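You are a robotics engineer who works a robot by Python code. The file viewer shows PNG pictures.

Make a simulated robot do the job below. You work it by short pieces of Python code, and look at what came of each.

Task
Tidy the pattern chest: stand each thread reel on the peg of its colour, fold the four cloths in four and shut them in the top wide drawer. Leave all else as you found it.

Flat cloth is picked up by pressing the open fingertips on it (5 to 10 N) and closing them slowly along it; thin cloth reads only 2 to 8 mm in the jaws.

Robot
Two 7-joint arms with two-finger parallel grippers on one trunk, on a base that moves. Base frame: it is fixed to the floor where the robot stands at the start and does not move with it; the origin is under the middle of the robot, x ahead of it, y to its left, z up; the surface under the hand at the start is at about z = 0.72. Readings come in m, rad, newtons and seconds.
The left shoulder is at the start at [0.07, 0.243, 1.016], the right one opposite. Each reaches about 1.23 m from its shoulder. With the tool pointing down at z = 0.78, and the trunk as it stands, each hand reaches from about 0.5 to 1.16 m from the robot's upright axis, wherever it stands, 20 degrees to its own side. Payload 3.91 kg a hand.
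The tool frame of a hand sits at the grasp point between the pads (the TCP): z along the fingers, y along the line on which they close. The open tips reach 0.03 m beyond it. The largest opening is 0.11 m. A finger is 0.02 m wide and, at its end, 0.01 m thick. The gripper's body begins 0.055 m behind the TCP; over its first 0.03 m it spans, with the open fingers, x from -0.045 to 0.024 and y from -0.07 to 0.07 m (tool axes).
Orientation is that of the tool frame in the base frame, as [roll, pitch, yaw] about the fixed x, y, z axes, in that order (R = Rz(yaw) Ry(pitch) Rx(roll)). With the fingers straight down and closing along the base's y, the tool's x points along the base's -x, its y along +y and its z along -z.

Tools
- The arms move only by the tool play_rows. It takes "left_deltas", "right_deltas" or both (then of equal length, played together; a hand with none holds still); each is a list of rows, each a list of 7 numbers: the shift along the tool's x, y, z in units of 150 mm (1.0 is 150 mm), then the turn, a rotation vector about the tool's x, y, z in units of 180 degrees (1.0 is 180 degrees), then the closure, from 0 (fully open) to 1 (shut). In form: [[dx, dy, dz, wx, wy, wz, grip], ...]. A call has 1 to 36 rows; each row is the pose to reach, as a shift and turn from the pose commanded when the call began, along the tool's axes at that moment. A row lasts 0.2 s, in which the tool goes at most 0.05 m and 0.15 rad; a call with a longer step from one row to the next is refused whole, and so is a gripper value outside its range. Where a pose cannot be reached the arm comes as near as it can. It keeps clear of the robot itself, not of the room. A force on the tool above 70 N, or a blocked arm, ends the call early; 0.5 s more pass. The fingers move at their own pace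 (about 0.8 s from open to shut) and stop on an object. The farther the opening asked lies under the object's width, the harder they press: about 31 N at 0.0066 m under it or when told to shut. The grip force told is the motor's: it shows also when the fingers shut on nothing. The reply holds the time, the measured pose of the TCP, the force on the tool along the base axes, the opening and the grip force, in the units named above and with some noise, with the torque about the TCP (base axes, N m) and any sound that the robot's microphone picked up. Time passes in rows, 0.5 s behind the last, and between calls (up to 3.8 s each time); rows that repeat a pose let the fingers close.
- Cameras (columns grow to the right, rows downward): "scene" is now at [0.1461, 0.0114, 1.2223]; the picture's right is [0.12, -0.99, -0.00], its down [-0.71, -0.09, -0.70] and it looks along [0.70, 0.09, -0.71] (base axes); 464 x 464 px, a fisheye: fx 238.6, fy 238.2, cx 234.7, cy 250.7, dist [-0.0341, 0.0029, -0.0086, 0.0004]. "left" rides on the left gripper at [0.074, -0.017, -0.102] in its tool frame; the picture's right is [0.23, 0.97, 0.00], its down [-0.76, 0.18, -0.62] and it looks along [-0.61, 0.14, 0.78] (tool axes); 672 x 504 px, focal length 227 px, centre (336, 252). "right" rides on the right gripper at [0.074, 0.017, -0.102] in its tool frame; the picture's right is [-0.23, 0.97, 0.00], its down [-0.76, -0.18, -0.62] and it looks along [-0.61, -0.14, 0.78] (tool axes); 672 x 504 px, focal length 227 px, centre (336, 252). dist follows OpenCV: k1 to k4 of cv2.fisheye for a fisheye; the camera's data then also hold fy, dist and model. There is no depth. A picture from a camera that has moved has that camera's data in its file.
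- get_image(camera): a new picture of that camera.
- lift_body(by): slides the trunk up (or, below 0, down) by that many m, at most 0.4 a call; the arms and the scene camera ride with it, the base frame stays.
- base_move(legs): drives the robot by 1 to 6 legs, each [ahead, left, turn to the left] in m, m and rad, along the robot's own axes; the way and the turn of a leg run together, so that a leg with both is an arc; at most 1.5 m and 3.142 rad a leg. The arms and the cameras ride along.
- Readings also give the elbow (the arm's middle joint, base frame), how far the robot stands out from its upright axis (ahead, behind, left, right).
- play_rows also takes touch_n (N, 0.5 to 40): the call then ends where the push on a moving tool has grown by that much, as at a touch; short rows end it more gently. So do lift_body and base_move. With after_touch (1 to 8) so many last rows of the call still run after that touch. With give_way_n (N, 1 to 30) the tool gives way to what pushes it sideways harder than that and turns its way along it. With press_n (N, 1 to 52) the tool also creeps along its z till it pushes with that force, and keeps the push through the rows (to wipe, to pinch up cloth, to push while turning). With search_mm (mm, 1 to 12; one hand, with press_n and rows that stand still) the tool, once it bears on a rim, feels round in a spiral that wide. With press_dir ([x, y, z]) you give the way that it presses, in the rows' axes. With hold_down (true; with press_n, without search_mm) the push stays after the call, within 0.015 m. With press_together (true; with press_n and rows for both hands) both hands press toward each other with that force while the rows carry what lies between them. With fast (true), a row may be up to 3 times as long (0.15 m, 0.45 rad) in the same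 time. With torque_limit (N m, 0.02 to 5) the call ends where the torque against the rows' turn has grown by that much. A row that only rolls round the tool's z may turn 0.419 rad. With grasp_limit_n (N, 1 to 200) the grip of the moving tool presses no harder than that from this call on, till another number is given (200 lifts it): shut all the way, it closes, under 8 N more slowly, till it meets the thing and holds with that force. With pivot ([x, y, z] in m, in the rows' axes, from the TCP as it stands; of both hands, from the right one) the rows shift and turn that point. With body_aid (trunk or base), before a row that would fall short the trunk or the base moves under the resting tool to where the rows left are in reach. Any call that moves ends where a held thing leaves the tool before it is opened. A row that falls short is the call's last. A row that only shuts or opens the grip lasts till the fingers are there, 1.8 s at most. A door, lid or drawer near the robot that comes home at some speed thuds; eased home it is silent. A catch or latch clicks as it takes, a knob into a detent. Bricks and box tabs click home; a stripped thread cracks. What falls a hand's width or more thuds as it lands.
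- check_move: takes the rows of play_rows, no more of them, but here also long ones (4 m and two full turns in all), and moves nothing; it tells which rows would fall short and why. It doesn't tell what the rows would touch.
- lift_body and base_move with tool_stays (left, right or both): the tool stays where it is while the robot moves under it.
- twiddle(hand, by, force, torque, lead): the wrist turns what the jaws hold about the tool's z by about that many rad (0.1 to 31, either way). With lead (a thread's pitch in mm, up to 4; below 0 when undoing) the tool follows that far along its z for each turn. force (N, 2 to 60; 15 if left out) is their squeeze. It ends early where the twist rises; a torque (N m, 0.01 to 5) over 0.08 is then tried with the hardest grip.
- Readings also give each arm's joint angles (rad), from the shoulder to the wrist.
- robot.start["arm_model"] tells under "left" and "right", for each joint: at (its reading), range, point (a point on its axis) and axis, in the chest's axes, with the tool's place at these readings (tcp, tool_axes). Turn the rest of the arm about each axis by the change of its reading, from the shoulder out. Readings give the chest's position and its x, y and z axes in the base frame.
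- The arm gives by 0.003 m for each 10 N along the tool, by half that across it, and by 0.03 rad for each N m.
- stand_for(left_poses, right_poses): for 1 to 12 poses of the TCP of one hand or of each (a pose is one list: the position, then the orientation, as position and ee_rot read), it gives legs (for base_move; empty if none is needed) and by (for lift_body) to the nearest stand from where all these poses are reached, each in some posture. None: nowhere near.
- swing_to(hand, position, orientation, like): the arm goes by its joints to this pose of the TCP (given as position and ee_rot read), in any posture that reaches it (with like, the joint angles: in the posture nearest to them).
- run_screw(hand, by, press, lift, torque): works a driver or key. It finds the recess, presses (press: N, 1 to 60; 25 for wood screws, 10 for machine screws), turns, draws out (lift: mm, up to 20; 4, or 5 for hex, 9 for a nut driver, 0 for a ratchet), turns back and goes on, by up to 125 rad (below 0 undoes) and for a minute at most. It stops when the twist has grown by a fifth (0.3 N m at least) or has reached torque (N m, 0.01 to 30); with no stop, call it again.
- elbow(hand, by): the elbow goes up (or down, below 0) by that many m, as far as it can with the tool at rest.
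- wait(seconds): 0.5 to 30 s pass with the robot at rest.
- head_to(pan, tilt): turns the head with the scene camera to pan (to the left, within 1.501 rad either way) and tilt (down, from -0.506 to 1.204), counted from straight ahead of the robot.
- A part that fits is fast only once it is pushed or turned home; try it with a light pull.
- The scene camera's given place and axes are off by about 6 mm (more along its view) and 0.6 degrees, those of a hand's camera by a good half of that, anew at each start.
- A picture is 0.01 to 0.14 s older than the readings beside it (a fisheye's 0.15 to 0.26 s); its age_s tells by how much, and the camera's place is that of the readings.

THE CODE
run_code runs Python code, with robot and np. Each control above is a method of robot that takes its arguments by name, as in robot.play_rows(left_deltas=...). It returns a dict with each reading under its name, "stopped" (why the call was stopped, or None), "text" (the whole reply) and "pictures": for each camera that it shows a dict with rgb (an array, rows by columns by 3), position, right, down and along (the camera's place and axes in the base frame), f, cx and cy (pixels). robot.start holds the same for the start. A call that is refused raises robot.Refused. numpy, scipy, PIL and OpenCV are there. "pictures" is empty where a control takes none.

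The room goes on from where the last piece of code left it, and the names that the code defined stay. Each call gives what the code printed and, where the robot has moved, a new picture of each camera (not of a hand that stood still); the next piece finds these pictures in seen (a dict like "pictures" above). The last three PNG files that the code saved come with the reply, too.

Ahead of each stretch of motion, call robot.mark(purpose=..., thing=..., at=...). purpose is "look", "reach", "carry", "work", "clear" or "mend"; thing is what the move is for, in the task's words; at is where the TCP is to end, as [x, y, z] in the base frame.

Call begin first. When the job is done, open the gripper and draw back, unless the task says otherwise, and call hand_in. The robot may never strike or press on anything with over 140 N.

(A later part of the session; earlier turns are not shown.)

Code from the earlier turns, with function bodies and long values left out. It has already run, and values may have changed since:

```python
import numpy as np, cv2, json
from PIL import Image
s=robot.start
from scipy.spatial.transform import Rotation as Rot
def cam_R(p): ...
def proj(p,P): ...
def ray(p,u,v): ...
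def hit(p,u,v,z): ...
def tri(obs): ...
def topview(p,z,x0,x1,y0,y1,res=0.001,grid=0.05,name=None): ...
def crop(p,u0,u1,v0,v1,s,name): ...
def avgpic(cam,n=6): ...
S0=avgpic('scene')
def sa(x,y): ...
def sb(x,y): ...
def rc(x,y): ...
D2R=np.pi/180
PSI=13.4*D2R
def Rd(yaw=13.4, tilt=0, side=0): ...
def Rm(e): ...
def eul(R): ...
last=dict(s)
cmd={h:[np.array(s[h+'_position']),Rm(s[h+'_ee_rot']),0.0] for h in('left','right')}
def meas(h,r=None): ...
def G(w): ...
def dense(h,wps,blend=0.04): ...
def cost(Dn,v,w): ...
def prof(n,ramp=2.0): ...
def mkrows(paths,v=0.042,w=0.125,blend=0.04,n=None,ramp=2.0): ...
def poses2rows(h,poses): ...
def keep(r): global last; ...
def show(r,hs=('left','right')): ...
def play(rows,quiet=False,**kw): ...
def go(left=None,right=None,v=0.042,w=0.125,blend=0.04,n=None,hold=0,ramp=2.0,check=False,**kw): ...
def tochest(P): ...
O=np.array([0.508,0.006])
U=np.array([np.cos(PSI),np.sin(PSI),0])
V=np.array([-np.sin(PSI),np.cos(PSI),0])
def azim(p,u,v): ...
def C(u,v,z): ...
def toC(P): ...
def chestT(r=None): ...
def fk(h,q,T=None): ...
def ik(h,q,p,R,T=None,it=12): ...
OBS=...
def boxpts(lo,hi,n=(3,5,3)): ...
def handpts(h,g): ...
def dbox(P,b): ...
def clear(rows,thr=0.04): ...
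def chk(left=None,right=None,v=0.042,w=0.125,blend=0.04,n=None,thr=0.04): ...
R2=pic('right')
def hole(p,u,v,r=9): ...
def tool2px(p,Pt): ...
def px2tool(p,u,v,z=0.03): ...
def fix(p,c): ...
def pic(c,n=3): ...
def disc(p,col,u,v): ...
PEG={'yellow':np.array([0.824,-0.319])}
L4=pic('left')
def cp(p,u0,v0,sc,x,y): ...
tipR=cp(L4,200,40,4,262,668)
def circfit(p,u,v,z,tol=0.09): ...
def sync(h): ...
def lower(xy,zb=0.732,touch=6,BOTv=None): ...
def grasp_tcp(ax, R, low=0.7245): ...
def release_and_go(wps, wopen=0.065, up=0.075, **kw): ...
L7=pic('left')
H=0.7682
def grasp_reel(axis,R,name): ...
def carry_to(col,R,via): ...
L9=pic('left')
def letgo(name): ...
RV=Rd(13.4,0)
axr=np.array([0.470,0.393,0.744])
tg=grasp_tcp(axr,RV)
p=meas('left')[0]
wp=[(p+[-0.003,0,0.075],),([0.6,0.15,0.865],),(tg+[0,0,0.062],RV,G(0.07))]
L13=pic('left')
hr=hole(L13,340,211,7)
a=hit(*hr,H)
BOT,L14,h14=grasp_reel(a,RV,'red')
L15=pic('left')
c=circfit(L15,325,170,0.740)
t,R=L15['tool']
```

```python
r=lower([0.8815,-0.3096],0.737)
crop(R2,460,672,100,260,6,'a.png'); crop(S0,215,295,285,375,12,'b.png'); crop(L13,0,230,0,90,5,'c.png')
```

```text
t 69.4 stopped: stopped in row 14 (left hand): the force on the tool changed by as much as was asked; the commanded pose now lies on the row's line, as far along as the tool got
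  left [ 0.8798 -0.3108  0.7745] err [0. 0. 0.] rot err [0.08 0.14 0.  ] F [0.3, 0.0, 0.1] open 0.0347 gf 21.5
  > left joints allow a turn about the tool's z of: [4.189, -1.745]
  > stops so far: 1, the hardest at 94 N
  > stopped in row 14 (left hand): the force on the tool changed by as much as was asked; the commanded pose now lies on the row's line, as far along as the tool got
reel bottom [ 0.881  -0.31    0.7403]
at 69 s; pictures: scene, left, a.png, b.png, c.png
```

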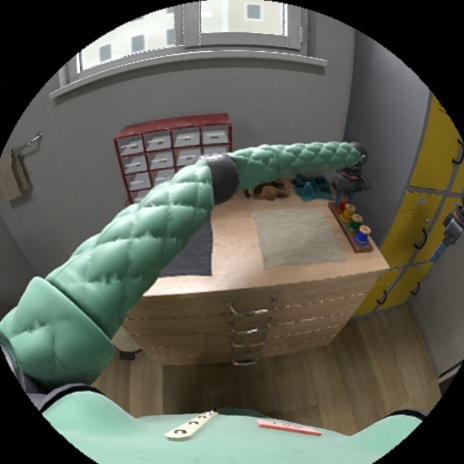

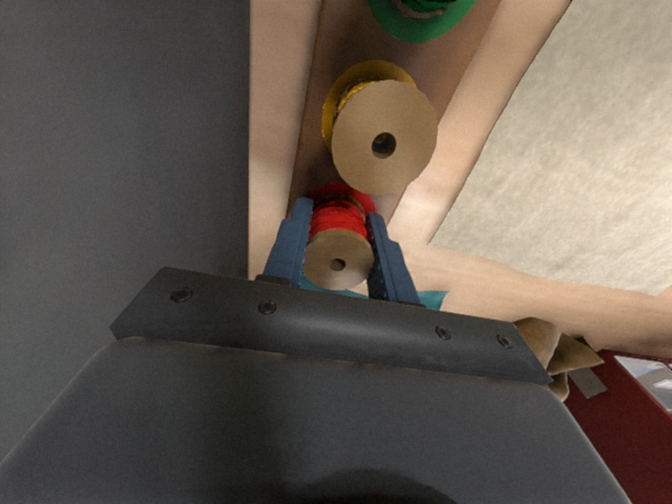

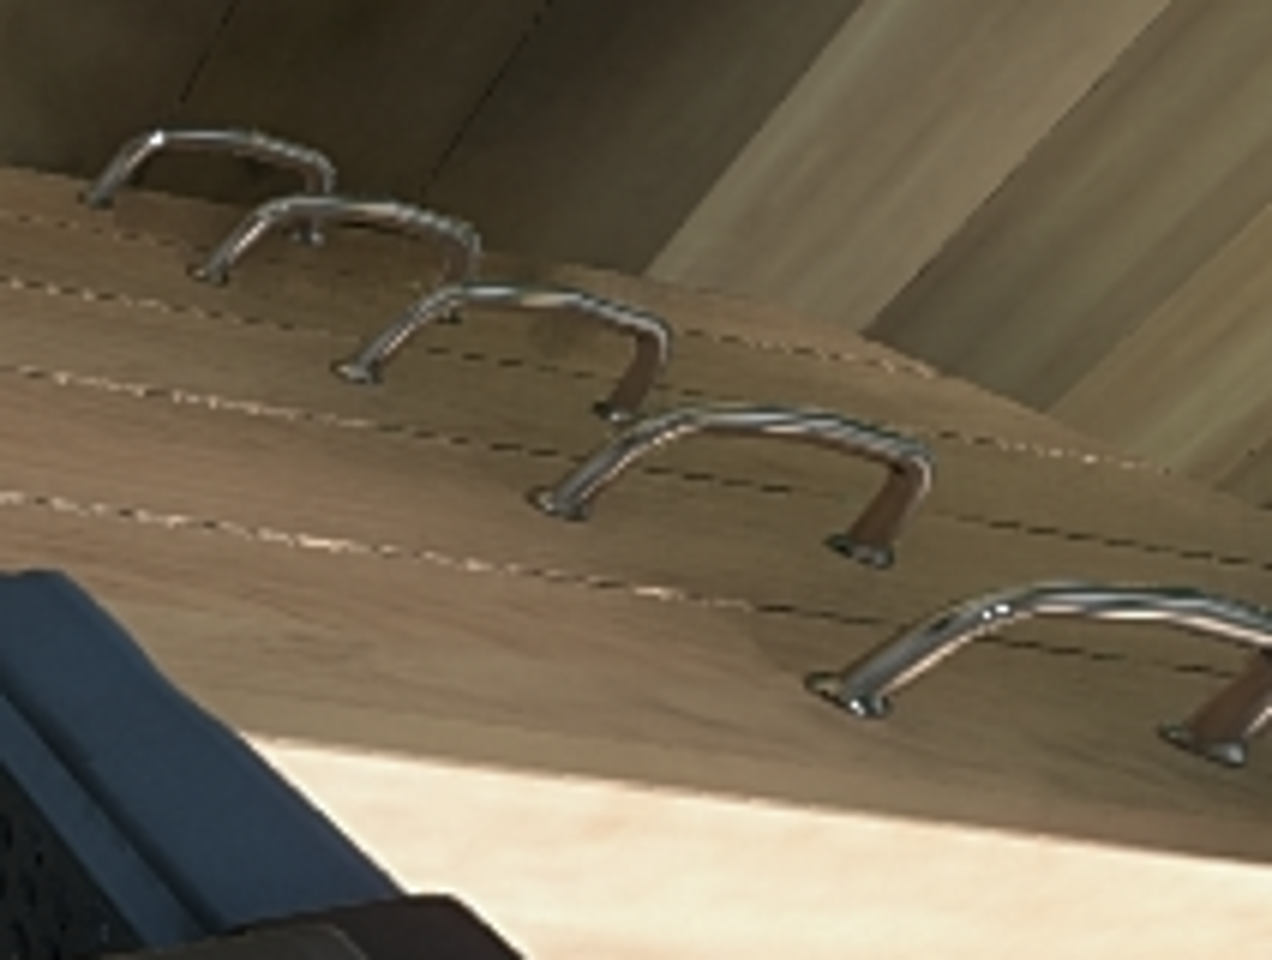

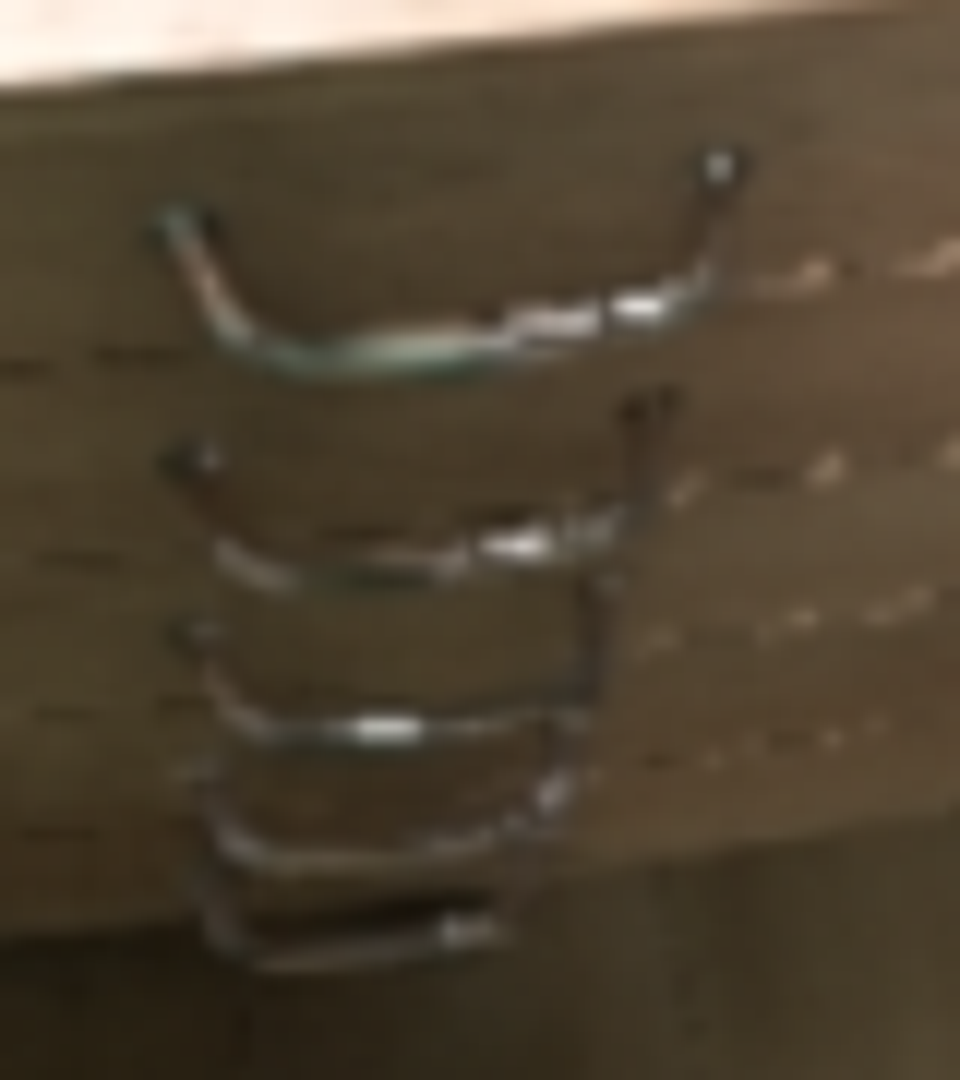

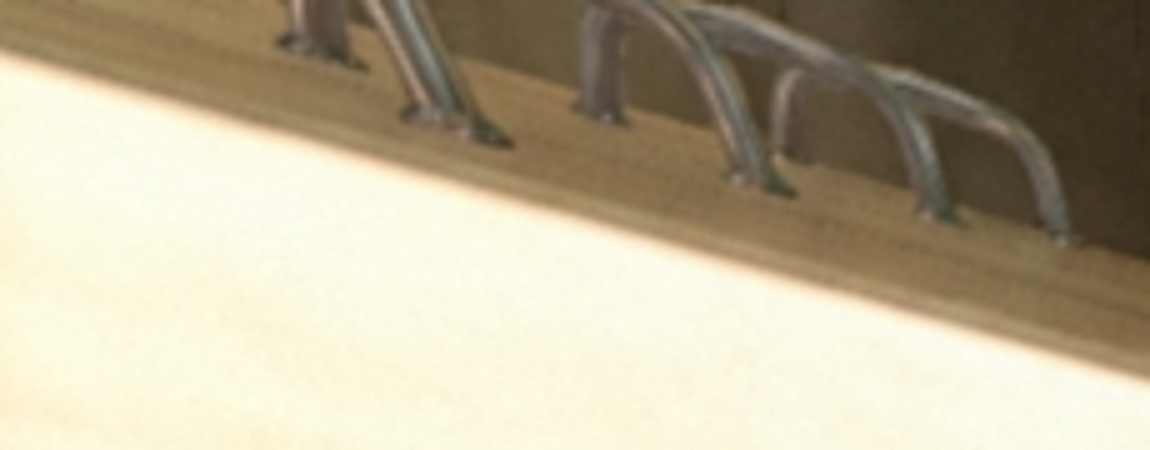

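```python
from scipy.optimize import least_squares
ZT=0.7205
known=[(sa(139,803),[0.4738,0.3956,H]),(sa(887,221),[0.8337,0.2059,H]),(sa(272,392),[0.6925,0.447,H]),(sa(560,275),[0.785,0.346,H]),
 (sa(395,424),[0.7305,0.4163,0.7215]),(sa(970,374),hit(L7,313,98,0.7215)),(sa(262,893),hit(L13,304,171,0.7215)),(sa(33,1024),hit(L13,421,128,ZT)),
 (sb(936,470),[0.8225,-0.3208,0.74]),(sb(989,556),[0.7637,-0.3318,0.74]),(sb(885,390),[0.8814,-0.3097,0.74]),(sb(1047,651),[0.7052,-0.3434,0.74]),
 (sb(940,822),hit(L9,491,62,0.7215)),(sb(725,402),hit(L15,408,203,0.7215)),(sb(178,426),hit(L7,67,37,0.7215))]
def adj(p,x):
    q=dict(p); Rc=cam_R(p); Rn=Rc@Rot.from_rotvec(x[3:6]).as_matrix()
    q['position']=p['position']+Rc@x[:3]; q['right'],q['down'],q['along']=Rn.T; return q
def resid(x):
    q=adj(S0,x); return np.r_[np.concatenate([proj(q,np.array(P))-[o[1],o[2]] for o,P in known]),x[:3]/0.006*0.4,x[3:]/0.01*0.4]
so=least_squares(resid,np.zeros(6)); XS=so.x; print(XS.round(4),resid(XS)[:-6].reshape(-1,2).round(1).tolist())
S0c=adj(S0,XS)
_pic2=pic
def pic(c,n=3):
    p=_pic2(c,n); return adj(p,XS) if c=='scene' else p
def sc0(u0,v0,s_,x,y): return cp(S0c,u0,v0,s_,x,y)
fR=tri([cp(R2,460,100,6,848,695),sc0(215,285,12,718,165)]); fL=tri([cp(R2,460,100,6,1203,745),sc0(215,285,12,178,225),cp(L13,0,0,5,457,127)])
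print(toC(fR[0]),fR[1],toC(fL[0]),fL[1])
hm=tri([cp(R2,460,100,6,1160,604),sc0(215,285,12,470,343)]); print('mid',toC(hm[0]),hm[1])
for x,y in [(33,1024),(640,990),(1270,950)]: print(toC(hit(*sc0(90,170,8,x,y),ZT)).round(4))
print(toC(hit(*sc0(230,160,8,1280,872),ZT)).round(4),toC(hit(S0c,990/3,528/3,ZT)).round(3),toC(hit(S0c,705/3,530/3,ZT)).round(3))
def hitu(p,u,v,uu):
    d=ray(p,u,v); t=(uu-toC(p['position'])[0])/(d@U); return p['position']+t*d
for x,y in [(330,540),(640,592),(200,403),(130,295)]: print('gap',toC(hitu(*cp(R2,460,100,6,x,y),0.0)).round(3))
```

```text
[ 0.0054  0.0025  0.0058 -0.0014  0.0041  0.005 ] [[-0.1, -0.4], [0.5, -0.2], [0.3, 0.2], [-0.2, -0.5], [0.2, 0.1], [0.4, -0.1], [-0.2, 0.3], [-0.0, 0.5], [0.3, -0.1], [0.3, -0.0], [0.3, 0.1], [0.3, -0.0], [-0.6, -0.1], [-1.3, 0.4], [-0.0, -0.1]]
[ 0.00709109 -0.07380072  0.63799691] [[-0.2, 0.7], [0.1, 0.4]] [0.01266967 0.08581329 0.60634002] [[-7.0, -5.0], [-9.6, 5.3], [-38.5, 7.6]]
mid [-0.03100685 -0.00681469  0.63384925] [[-0.3, 0.6], [0.1, 0.3]]
[-0.0018  0.4391  0.7205]
[0.0014 0.2108 0.7205]
[-0.0034  0.0084  0.7205]
[-0.0041 -0.4552  0.7205] [ 0.587 -0.495  0.72 ] [ 0.589 -0.028  0.72 ]
gap [ 0.    -0.22   0.593]
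gap [ 0.    -0.117  0.598]
gap [-0.    -0.202  0.484]
gap [-0.    -0.161  0.354]
at 69 s; pictures: none, as the robot has not moved
```

```python
letgo('red')
p=meas('left')[0]
r=go(left=[(p+[0,0,0.08],),(C(0.27,-0.16,0.885),)],blend=0.03)
L16=pic('left')
robot.mark(purpose="look",thing="room to stand back for the top wide drawer",at=meas('left')[0].round(3).tolist())
r=keep(robot.head_to(pan=1.5,tilt=0.75)); print(r['text'])
SL=pic('scene',4); Image.fromarray(SL['rgb']).resize((1392,1392),Image.LANCZOS).save('a.png')
```

```text
t 72.6 stopped: None
  left [ 0.8069 -0.0866  0.8849] err [-0.8  0.5 -0.1] rot err [0. 0. 0.] F [0.0, -0.1, 0.4] open 0.0646 gf 0.0
  > left joints allow a turn about the tool's z of: [4.363, -1.571]
  > stops so far: 1, the hardest at 94 N
time_s: 74.5
left_position: [0.8072, -0.0867, 0.8845]
left_ee_rot: [3.136, 0.0, -2.906]
left_contact_force: [0.0, -0.1, 0.6]
left_wrist_torque: [0.02, 0.0, 0.01]
left_opening: 0.0646
left_gripper_force: 0.0
left_joint angles: [1.557, 0.3, -1.419, 1.531, 1.545, -1.716, 1.463]
left_elbow: [0.597, 0.369, 1.01]
right_position: [0.5714, -0.564, 0.873]
right_ee_rot: [-3.14, 0.082, -2.527]
right_contact_force: [-0.1, 0.1, 0.3]
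right_wrist_torque: [-0.01, 0.01, 0.0]
right_opening: 0.1101
right_gripper_force: 0.0
right_joint angles: [1.215, 1.588, -1.1, 2.101, 1.634, -1.581, -0.094]
right_elbow: [0.101, -0.783, 1.019]
trunk travel left (down, up): [-0.457, 0.483]
robot x, y, heading: [-0.0003, 0.0017, 0.003]
stands out: [0.86, 0.27, 0.45, 0.87]
chest position: [0.0087, -0.0039, 1.011]
chest axes: [[1.0, 0.0026, -0.0083], [-0.0025, 1.0, 0.0042], [0.0083, -0.0042, 1.0]]
head pan, tilt: [1.499, 0.749]
stops so far: 1, the hardest at 94 N
at 75 s; pictures: scene, left, a.png
```

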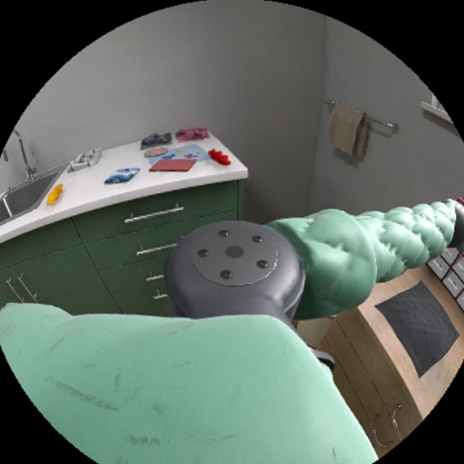

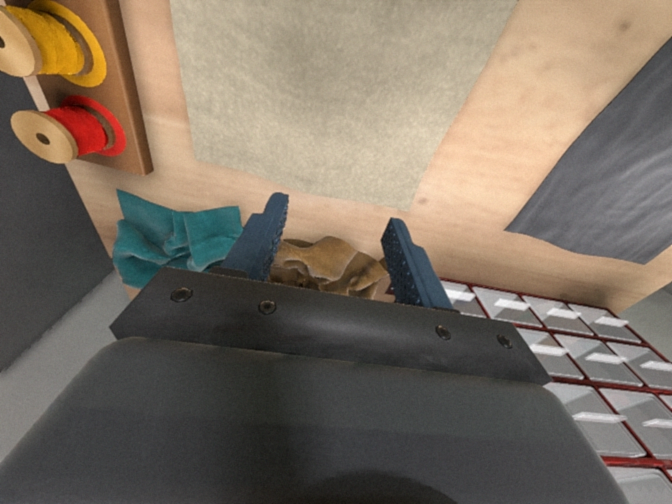

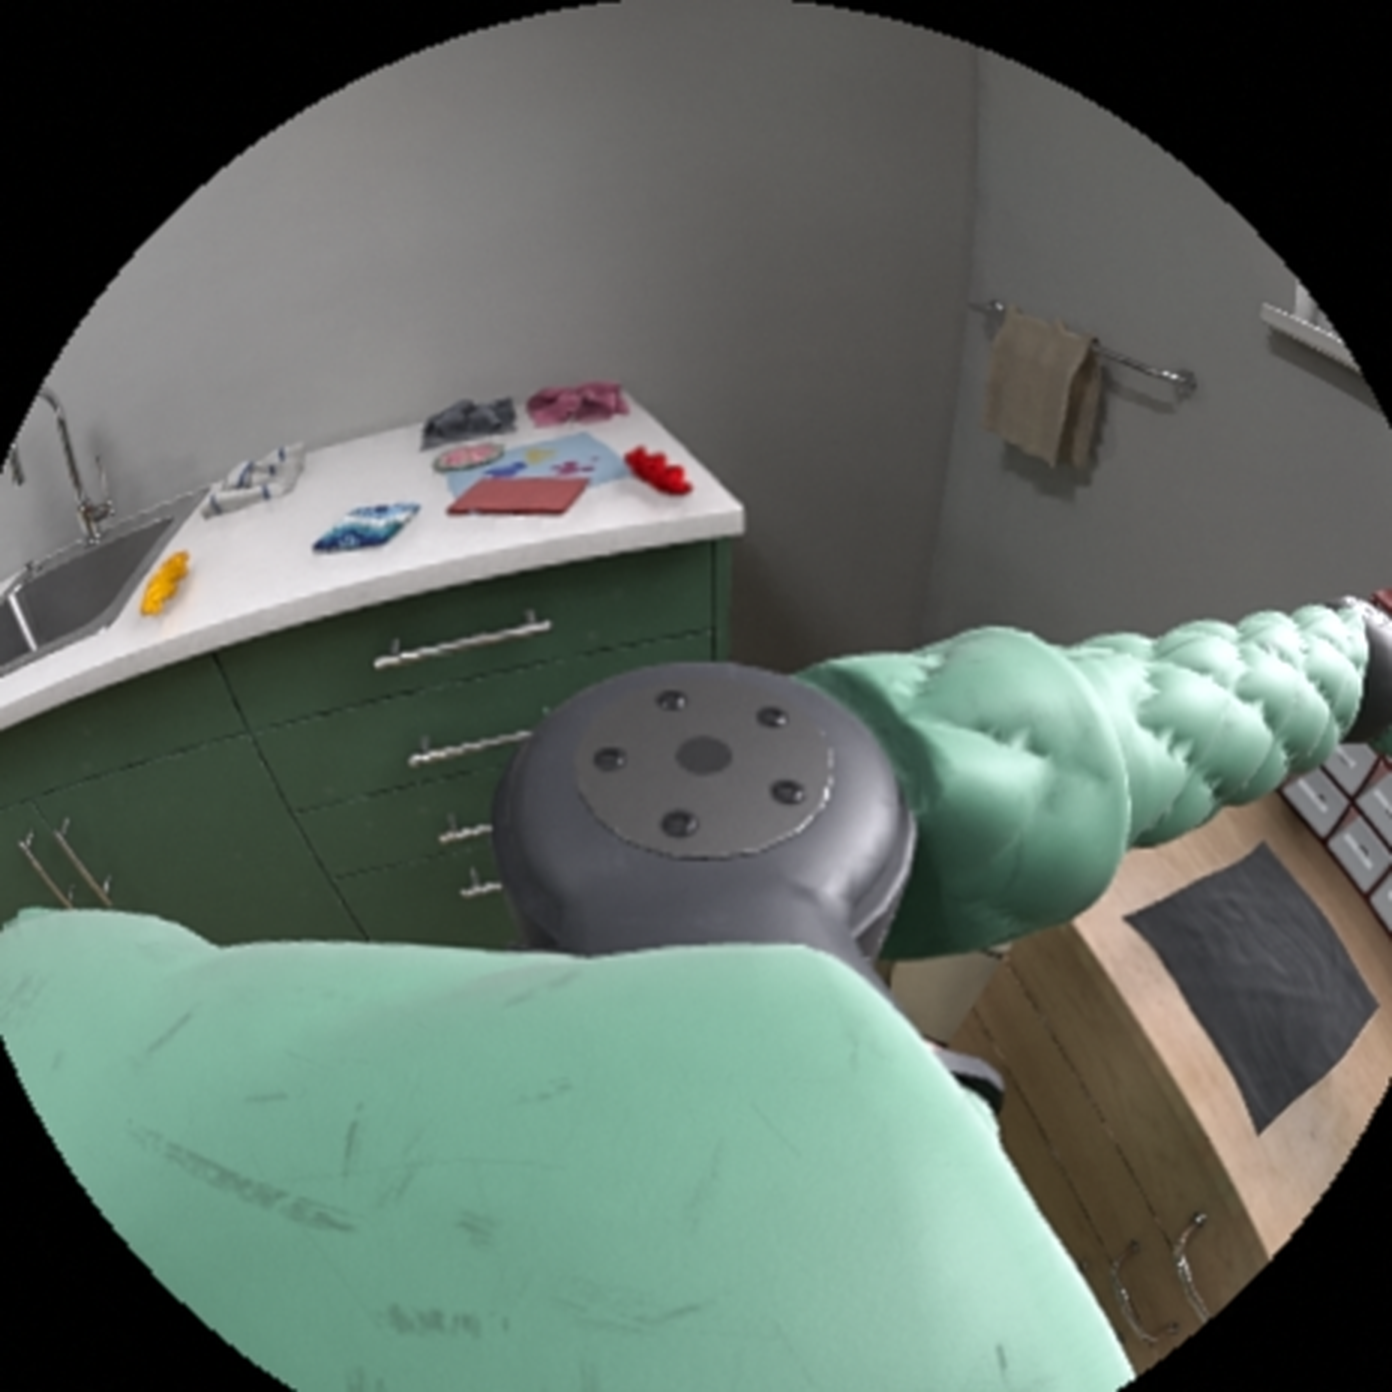

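```python
for z in (0.88,0.9,0.92): print(z,toC(hit(SL,743/3,505/3,z)).round(3),toC(hit(SL,10/3,690/3,z)).round(3),toC(hit(SL,622/3,385/3,z)).round(3))
OBS['green']=([-2,0.85,0],[-0.12,1.5,0.95])
print('robot in chest frame',toC(np.array([0,0,0.])))
def simstand(u,v,dz=0):
    cp_=C(u+0.009,v,1.0147+dz); return cp_,Rot.from_euler('z',PSI).as_matrix()
def solve(h,T,p,R,q0=None):
    q=np.array(s[h+'_joint angles']) if q0 is None else q0
    p0,R0_,_,_=fk(h,q,T); rv=Rot.from_matrix(R0_.T@R).as_rotvec()
    for t in np.linspace(0,1,12)[1:]: q=ik(h,q,p0+(p-p0)*t,R0_@Rot.from_rotvec(rv*t).as_matrix(),T)
    pp,Rr,pts,_=fk(h,q,T)
    fore=toC(np.linspace(pts[3],pts[5],14))
    return np.linalg.norm(pp-p).round(3),q.round(2),toC(pts[3]).round(2),'locker',round(dbox(fore,OBS['locker']).min()-0.048,3)
T=simstand(-0.60,0.0)
for nm,h,p,R in [('dark L','left',C(0.18,0.335,0.75),Rd(-76.6)),('dark R','right',C(0.18,0.115,0.75),Rd(103.4)),('beige L','left',C(0.18,-0.07,0.75),Rd(-76.6)),('beige R','right',C(0.18,-0.28,0.75),Rd(103.4)),
  ('handle shut','right',C(-0.045,-0.01,0.66),Rd(103.4,0,-35)),('handle open','right',C(-0.26,-0.01,0.66),Rd(103.4,0,-35)),
  ('in drawer','left',C(-0.1,0.25,0.65),Rd()),('over drawer','left',C(-0.1,0.25,0.9),Rd()),('in drawer','right',C(-0.1,-0.25,0.65),Rd()),('over drawer','right',C(-0.1,-0.25,0.9),Rd()),
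  ('teal','right',C(0.45,-0.38,0.75),Rd()),('teal far','right',C(0.54,-0.36,0.75),Rd(13.4,15)),('teal','left',C(0.45,-0.22,0.75),Rd()),('brown far','left',C(0.54,-0.08,0.75),Rd(13.4,15))]:
    print(nm,h,*solve(h,T,p,R))
```

```text
0.88 [-0.122  0.923  0.88 ] [-1.177  0.95   0.88 ] [-0.12   1.629  0.88 ]
0.9 [-0.139  0.878  0.9  ] [-1.131  0.905  0.9  ] [-0.137  1.542  0.9  ]
0.92 [-0.156  0.834  0.92 ] [-1.085  0.859  0.92 ] [-0.154  1.456  0.92 ]
robot in chest frame [-0.49556063  0.11189128  0.        ]
dark L left 0.0 [ 1.21  0.94 -1.24  1.76  1.38 -1.65 -0.79] [-0.2   0.66  0.91] locker 0.815
dark R right 0.0 [ 1.36  0.26 -1.44  1.54  1.37 -1.64 -0.31] [-0.01 -0.35  0.91] locker 0.189
beige L left 0.0 [ 1.3   0.33 -1.36  1.6   1.32 -1.7  -0.35] [-0.02  0.38  0.89] locker 0.41
beige R right 0.0 [ 1.3   0.88 -1.36  1.77  1.41 -1.61 -0.7 ] [-0.17 -0.64  0.93] locker 0.101
handle shut right 0.0 [ 1.26  0.57 -1.76  2.32  0.55 -1.64  0.22] [-0.08 -0.5   0.87] locker 0.176
handle open right 0.046 [ 1.17  0.37 -1.96  2.51  0.44 -2.01  0.6 ] [-0.06 -0.4   0.81] locker 0.189
in drawer left 0.0 [ 0.93  1.1  -1.3   2.36  1.17 -1.56  1.23] [-0.3   0.71  0.86] locker 0.768
over drawer left 0.0 [ 1.28  1.09 -1.07  2.42  1.68 -1.83  1.32] [-0.26  0.71  0.96] locker 0.768
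in drawer right 0.0 [ 1.03  1.11 -1.41  2.36  1.18 -1.51  1.25] [-0.29 -0.71  0.88] locker 0.285
over drawer right 0.0 [ 1.38  1.11 -1.17  2.42  1.69 -1.79  1.31] [-0.26 -0.71  0.98] locker 0.274
teal right 0.0 [ 1.39  0.5  -1.32  0.76  1.35 -1.58  0.25] [-0.04 -0.47  0.94] locker 0.046
teal far right 0.0 [ 1.42  0.32 -1.28  0.44  1.26 -1.29  0.11] [-0.01 -0.38  0.95] locker 0.108
teal left 0.064 [ 1.4  -0.18 -1.31  0.55  1.22 -1.58  0.71] [-0.01  0.11  0.94] locker 0.288
brown far left 0.127 [ 1.5  -0.4  -1.25  0.03  1.16 -1.2   0.23] [-0.05  0.    1.  ] locker 0.306
at 75 s; pictures: none, as the robot has not moved
```

```python
x,y,hd=last['robot x, y, heading']
tgt=C(-0.60,-0.02,0)[:2]; d=Rot.from_euler('z',-hd).as_matrix()[:2,:2]@(tgt-[x,y]); th=PSI-hd
M=np.array([[np.sin(th),-(1-np.cos(th))],[1-np.cos(th),np.sin(th)]])/th
al=np.linalg.solve(M,d); print(al,th)
robot.mark(purpose="reach",thing="the cloths and the top wide drawer (stand square to the chest)",at=C(0.21,-0.107,0.985).round(3).tolist())
keep(robot.head_to(pan=0.0,tilt=0.80))
r=keep(robot.base_move(legs=[[float(al[0]),float(al[1]),float(th)]])); print(r['stopped'],r['robot x, y, heading'])
r=keep(robot.lift_body(by=0.10)); print(r['text'])
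sync('left'); sync('right')
print(toC(np.r_[r['robot x, y, heading'][:2],0]),toC(meas('left')[0]),toC(meas('right')[0]))
S2=pic('scene',5); L17=pic('left')
def ctop(p,z,u0,u1,v0,v1,res=0.001,grid=0.05,name=None,gain=1.0):
    us=np.arange(u1,u0,-res); vs=np.arange(v1,v0,-res); Uu,Vv=np.meshgrid(us,vs,indexing='ij')
    P=np.stack([O[0]+Uu*U[0]+Vv*V[0],O[1]+Uu*U[1]+Vv*V[1],np.full_like(Uu,z)],-1)
    uv=proj(p,P).astype(np.float32); src=np.clip(p['rgb'].astype(float)*gain,0,255).astype(np.uint8)
    im=cv2.remap(src,uv[...,0],uv[...,1],cv2.INTER_CUBIC)
    if grid:
        ov=im.copy(); gu=np.arange(np.ceil(u0/grid)*grid,u1,grid); gv=np.arange(np.ceil(v0/grid)*grid,v1,grid)
        for x in gu: r_=int(round((u1-x)/res)); cv2.line(ov,(0,r_),(im.shape[1],r_),(255,255,0),1)
        for y in gv: c=int(round((v1-y)/res)); cv2.line(ov,(c,0),(c,im.shape[0]),(255,255,0),1)
        im=cv2.addWeighted(ov,0.22,im,0.78,0)
        for x in gu: cv2.putText(im,'%.2f'%x,(2,int(round((u1-x)/res))-2),0,0.42,(255,0,255),1)
        for y in gv: cv2.putText(im,'%.2f'%y,(int(round((v1-y)/res))+2,12),0,0.42,(255,0,255),1)
    if name: Image.fromarray(im).save(name)
    return im
_=ctop(S2,ZT,-0.1,0.65,-0.55,0.55,0.001,name='a.png')
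_=ctop(L17,ZT,0.1,0.65,-0.5,0.4,0.0007,name='b.png')
```

```text
[-0.08865266 -0.14508846] 0.23087411976724015
None [-0.0735, -0.1545, 0.235]
time_s: 80.0
left_position: [0.7357, -0.0549, 0.9831]
left_ee_rot: [3.136, 0.0, -2.676]
left_contact_force: [0.0, 0.0, 0.3]
left_wrist_torque: [0.0, -0.01, 0.01]
left_opening: 0.0646
left_gripper_force: 0.1
left_joint angles: [1.557, 0.302, -1.421, 1.534, 1.545, -1.714, 1.461]
left_elbow: [0.426, 0.341, 1.11]
right_position: [0.6149, -0.5734, 0.9728]
right_ee_rot: [3.142, 0.08, -2.297]
right_contact_force: [0.1, 0.0, 0.1]
right_wrist_torque: [0.0, 0.02, -0.01]
right_opening: 0.1101
right_gripper_force: 0.1
right_joint angles: [1.22, 1.587, -1.105, 2.103, 1.634, -1.583, -0.091]
right_elbow: [0.206, -0.895, 1.119]
trunk travel left (down, up): [-0.557, 0.383]
robot x, y, heading: [-0.0735, -0.1543, 0.234]
stands out: [0.86, 0.27, 0.45, 0.87]
chest position: [-0.0602, -0.1575, 1.111]
chest axes: [[0.973, 0.2306, -0.0087], [-0.2306, 0.973, 0.0043], [0.0094, -0.0022, 1.0]]
head pan, tilt: [0.0, 0.798]
stops so far: 1, the hardest at 94 N
[-0.60281836 -0.02117457  0.        ] [ 0.20738762 -0.11201105  0.9831    ] [-0.03028499 -0.58840019  0.9728    ]
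at 80 s; pictures: scene, right, left, a.png, b.png
```

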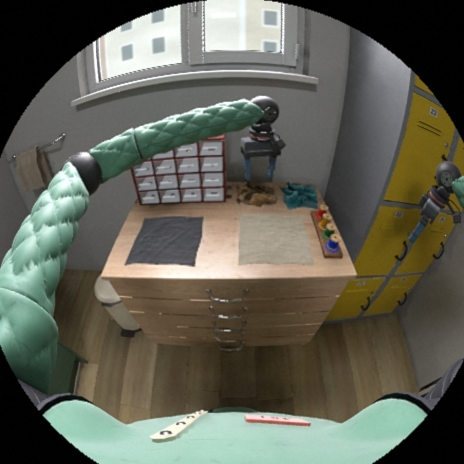

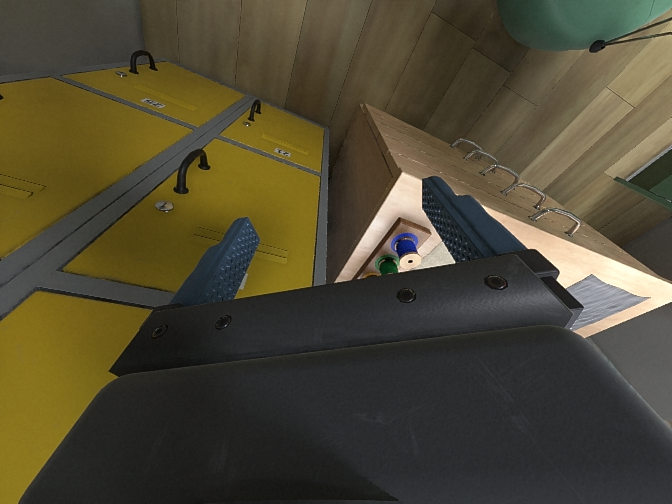

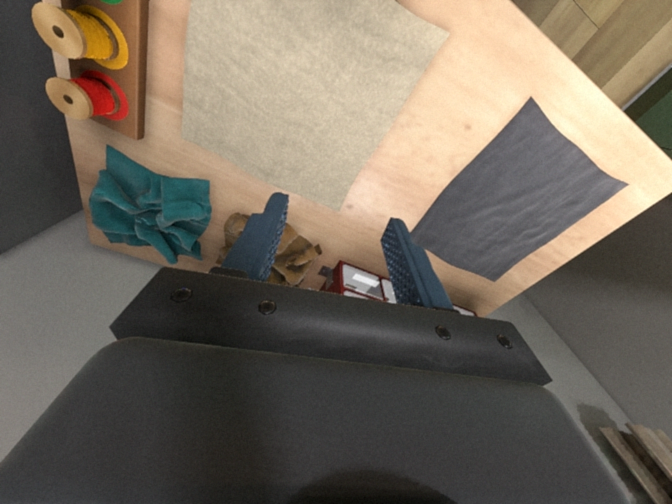

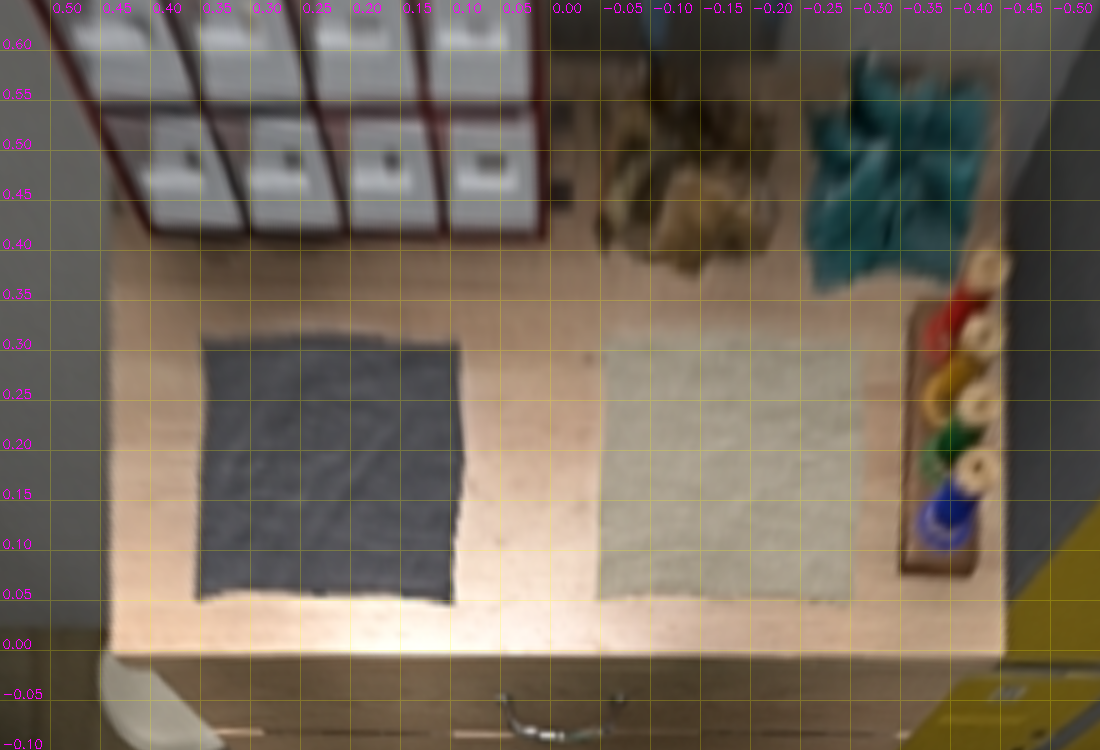

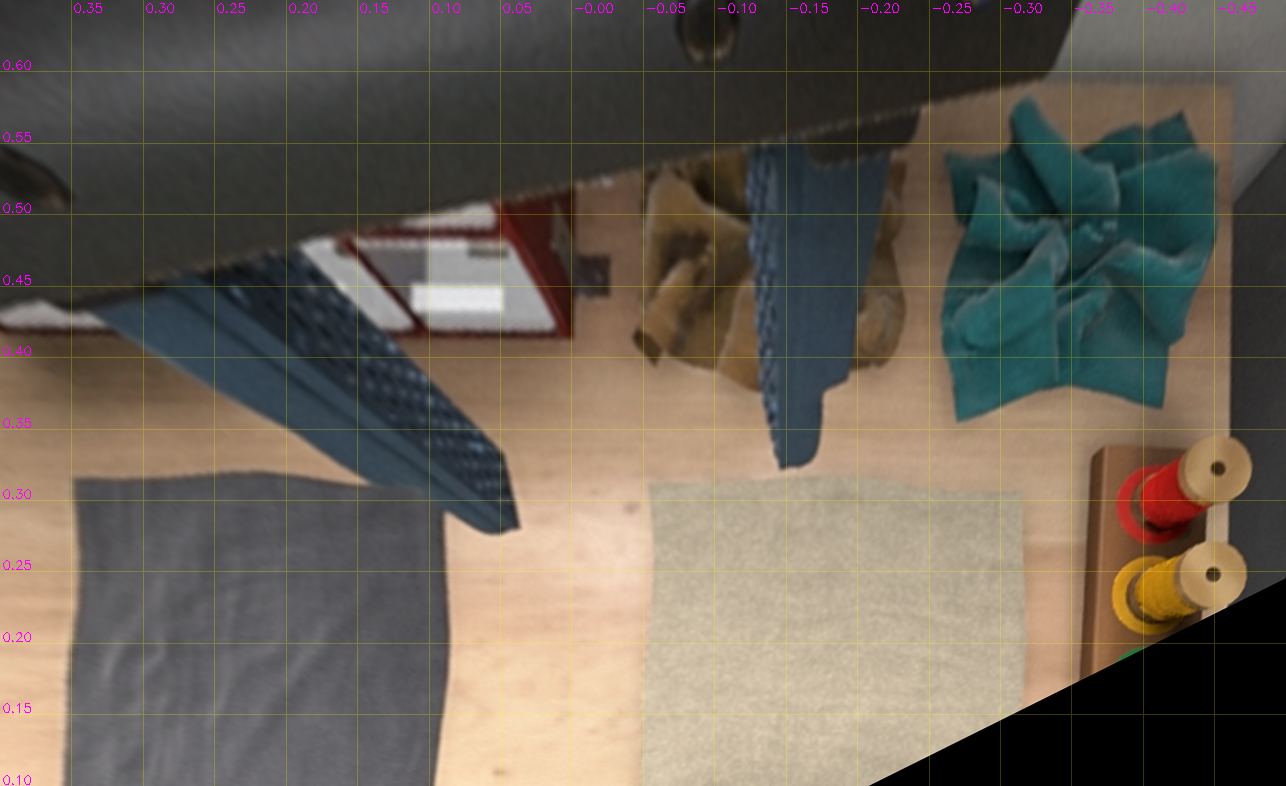

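```python
def Rc(yaw=0,fwd=0,lft=0):
    # yaw in the chest frame; fwd: fingers point toward +u; lft: fingers point toward +v (both about fixed chest axes)
    return Rot.from_rotvec(-V*fwd*D2R).as_matrix()@Rot.from_rotvec(U*lft*D2R).as_matrix()@Rd(13.4+yaw)
print(Rc(0,30)[:,2]@U,Rc(0,0,30)[:,2]@V)
OBS['pegs']=([0.07,-0.43,0.7],[0.34,-0.35,0.79])
WL=[(C(0.181,-0.085,0.775),Rc(-90),G(0.05))]
WR=[(C(0.02,-0.40,0.93),),(C(0.179,-0.279,0.84),Rc(85)),(C(0.179,-0.279,0.775),Rc(90),G(0.05))]
chk(left=WL,right=WR,thr=0.05)
```

```text
0.5000000000000001 0.5000000000000001
17 rows: every row is in reach
   left end q [ 1.39  0.36 -1.6   1.58  1.4  -1.48 -0.34] elbow [0.403 0.362 1.018]
   right end q [ 1.18  0.83 -1.32  1.75  1.31 -1.58 -0.68] elbow [ 0.498 -0.658  0.969]
  close: {('left', 'fing', 'chest'): (0.024, 16), ('right', 'fing', 'chest'): (0.024, 16), ('right', 'fing', 'pegs'): (0.044, 12)}
at 80 s; pictures: scene
```

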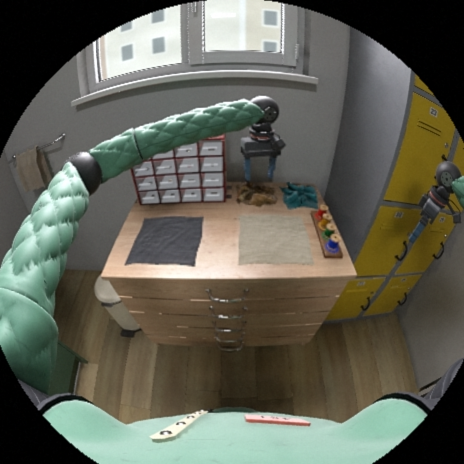

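```python
robot.mark(purpose="reach",thing="beige cloth",at=C(0.181,-0.085,0.751).round(4).tolist())
r=go(left=WL,right=WR,blend=0.05)
L18=pic('left'); R18=pic('right')
a=ctop(L18,0.7215,0.0,0.6,-0.4,0.05,0.0007); b=ctop(R18,0.7215,0.0,0.6,-0.4,0.05,0.0007)
Image.fromarray(np.hstack([a,b])).save('a.png')
```

```text
t 84.3 stopped: None
  left [ 0.7033 -0.0351  0.7765] err [-0.5 -0.4  1.5] rot err [0.09 0.12 0.08] F [0.5, -0.4, 0.7] open 0.0517 gf 0.1
  right [ 0.7473 -0.2228  0.7764] err [0.5 1.1 1.4] rot err [ 0.2   0.14 -0.  ] F [-0.1, -0.1, 0.1] open 0.0498 gf 0.1
  > left joints allow a turn about the tool's z of: [2.618, -3.491]
  > right joints allow a turn about the tool's z of: [3.84, -2.269]
  > stops so far: 1, the hardest at 94 N
at 84 s; pictures: scene, right, left, a.png
```

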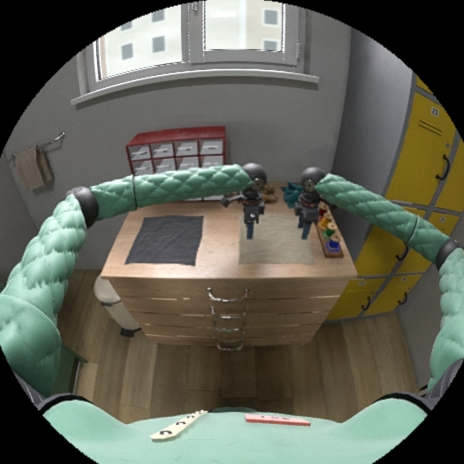

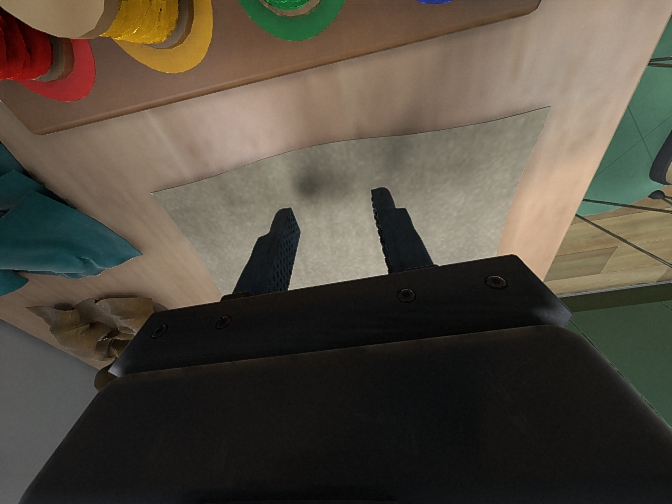

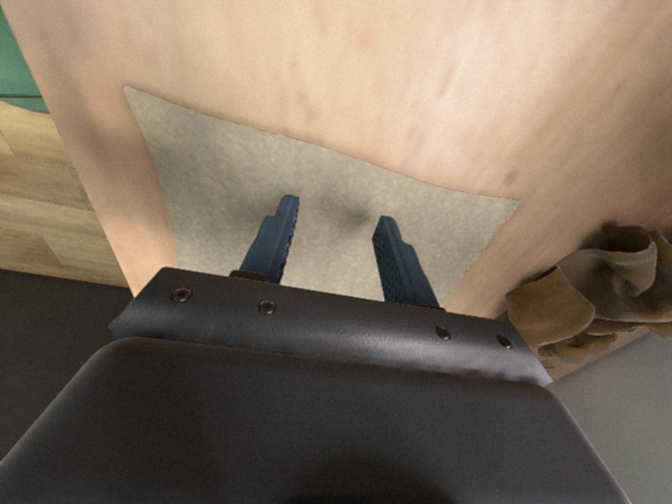

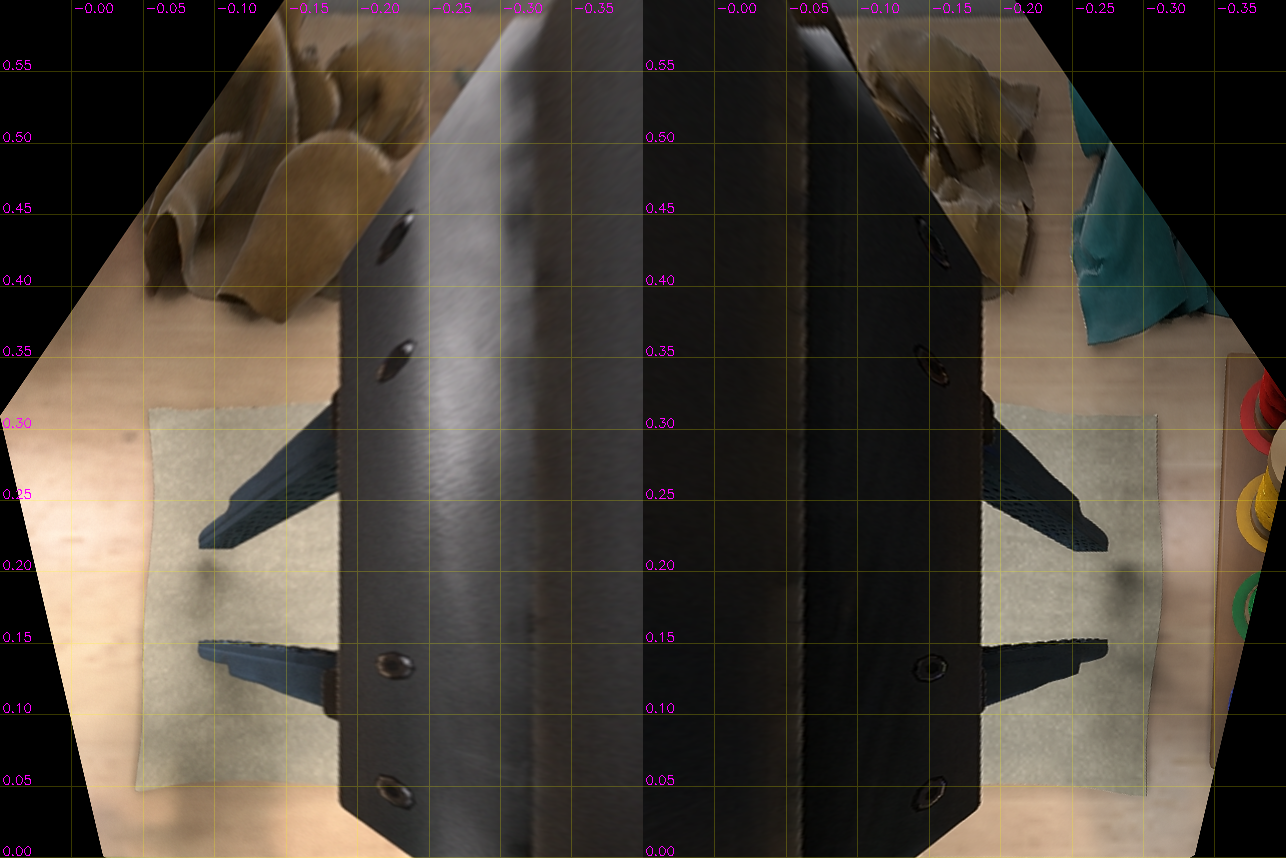

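```python
def pinch(hs,w0,F=7,pre=4,step=0.006):
    ws=list(np.arange(w0-step,0.0125,-step))+[0.0]
    gs=[cmd[hs[0]][2]]*pre+[G(w) for w in ws]+[1.0]*2
    rows={h:np.array([np.r_[np.zeros(6),g] for g in gs]) for h in hs}
    return play(rows,press_n=F,grasp_limit_n=200)
sync('left'); sync('right')
go(left=[(C(0.1805,-0.085,0.7555),Rc(-90))],right=[(C(0.177,-0.277,0.7555),Rc(90))],v=0.012)
robot.mark(purpose="work",thing="beige cloth: pinch up its middle line",at=C(0.1805,-0.085,0.751).round(4).tolist())
r=pinch(['left','right'],0.05)
L19=pic('left'); R19=pic('right')
```

```text
t 85.5 stopped: None
  left [ 0.7027 -0.0348  0.7554] err [-0.6  0.1 -0.1] rot err [0.09 0.12 0.08] F [0.0, 0.0, 0.4] open 0.0517 gf 0.0
  right [ 0.7443 -0.2227  0.755 ] err [-0.1 -0.3 -0.5] rot err [-0.19 -0.43 -0.  ] F [-0.1, 0.0, 0.4] open 0.0498 gf 0.0
  > left joints allow a turn about the tool's z of: [2.618, -3.665]
  > right joints allow a turn about the tool's z of: [3.84, -2.269]
  > stops so far: 1, the hardest at 94 N
t 91.7 stopped: None
  left [ 0.704  -0.0352  0.7511] err [0. 0. 0.] rot err [-0.23 -0.03  0.13] F [-0.9, -0.1, 8.4] open 0.0022 gf 30.9
  right [ 0.7448 -0.2226  0.7514] err [0. 0. 0.] rot err [ 0.01 -0.02 -0.  ] F [-1.2, 1.4, 5.8] open 0.0022 gf 30.8
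  > left joints allow a turn about the tool's z of: [2.618, -3.665]
  > right joints allow a turn about the tool's z of: [3.84, -2.269]
  > stops so far: 1, the hardest at 94 N
at 92 s; pictures: scene, right, left
```

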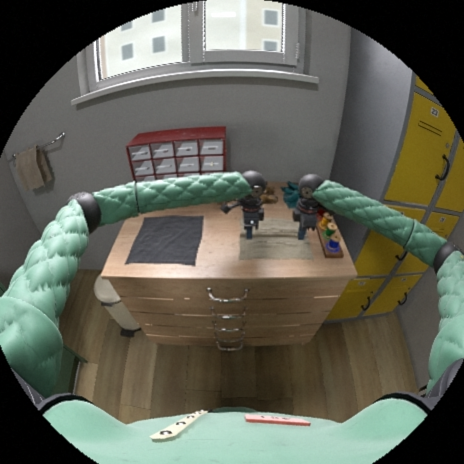

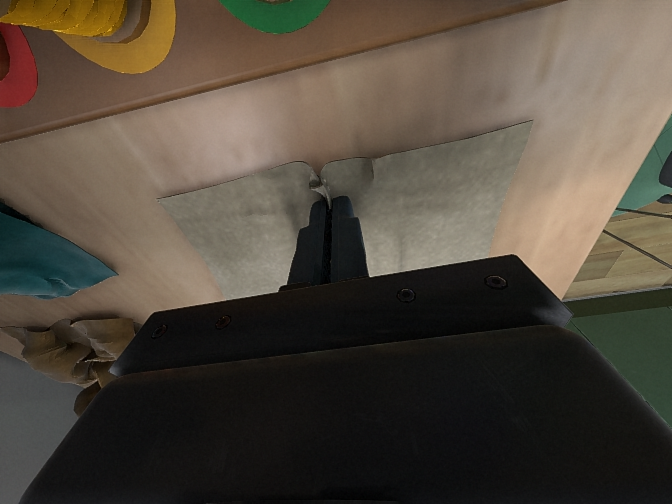

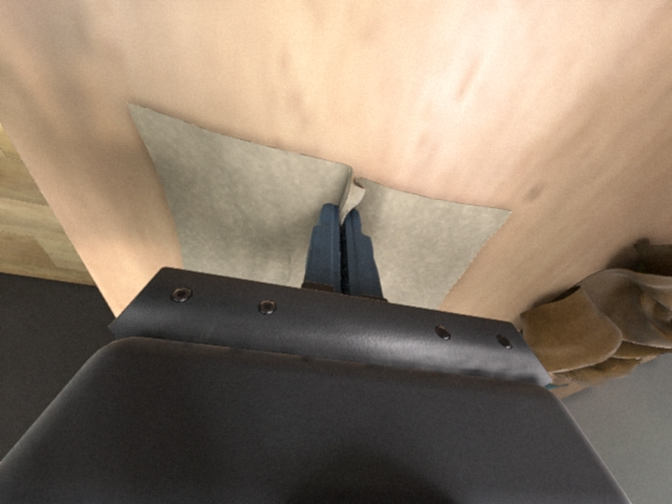

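```python
crop(L19,290,400,140,250,8,'a.png'); crop(R19,275,385,135,245,8,'b.png')
a=ctop(L19,0.7215,0.0,0.4,-0.4,0.05,0.0007); b=ctop(R19,0.7215,0.0,0.4,-0.4,0.05,0.0007)
Image.fromarray(np.hstack([a,b])).save('c.png')
```

```text
at 92 s; pictures: a.png, b.png, c.png
```

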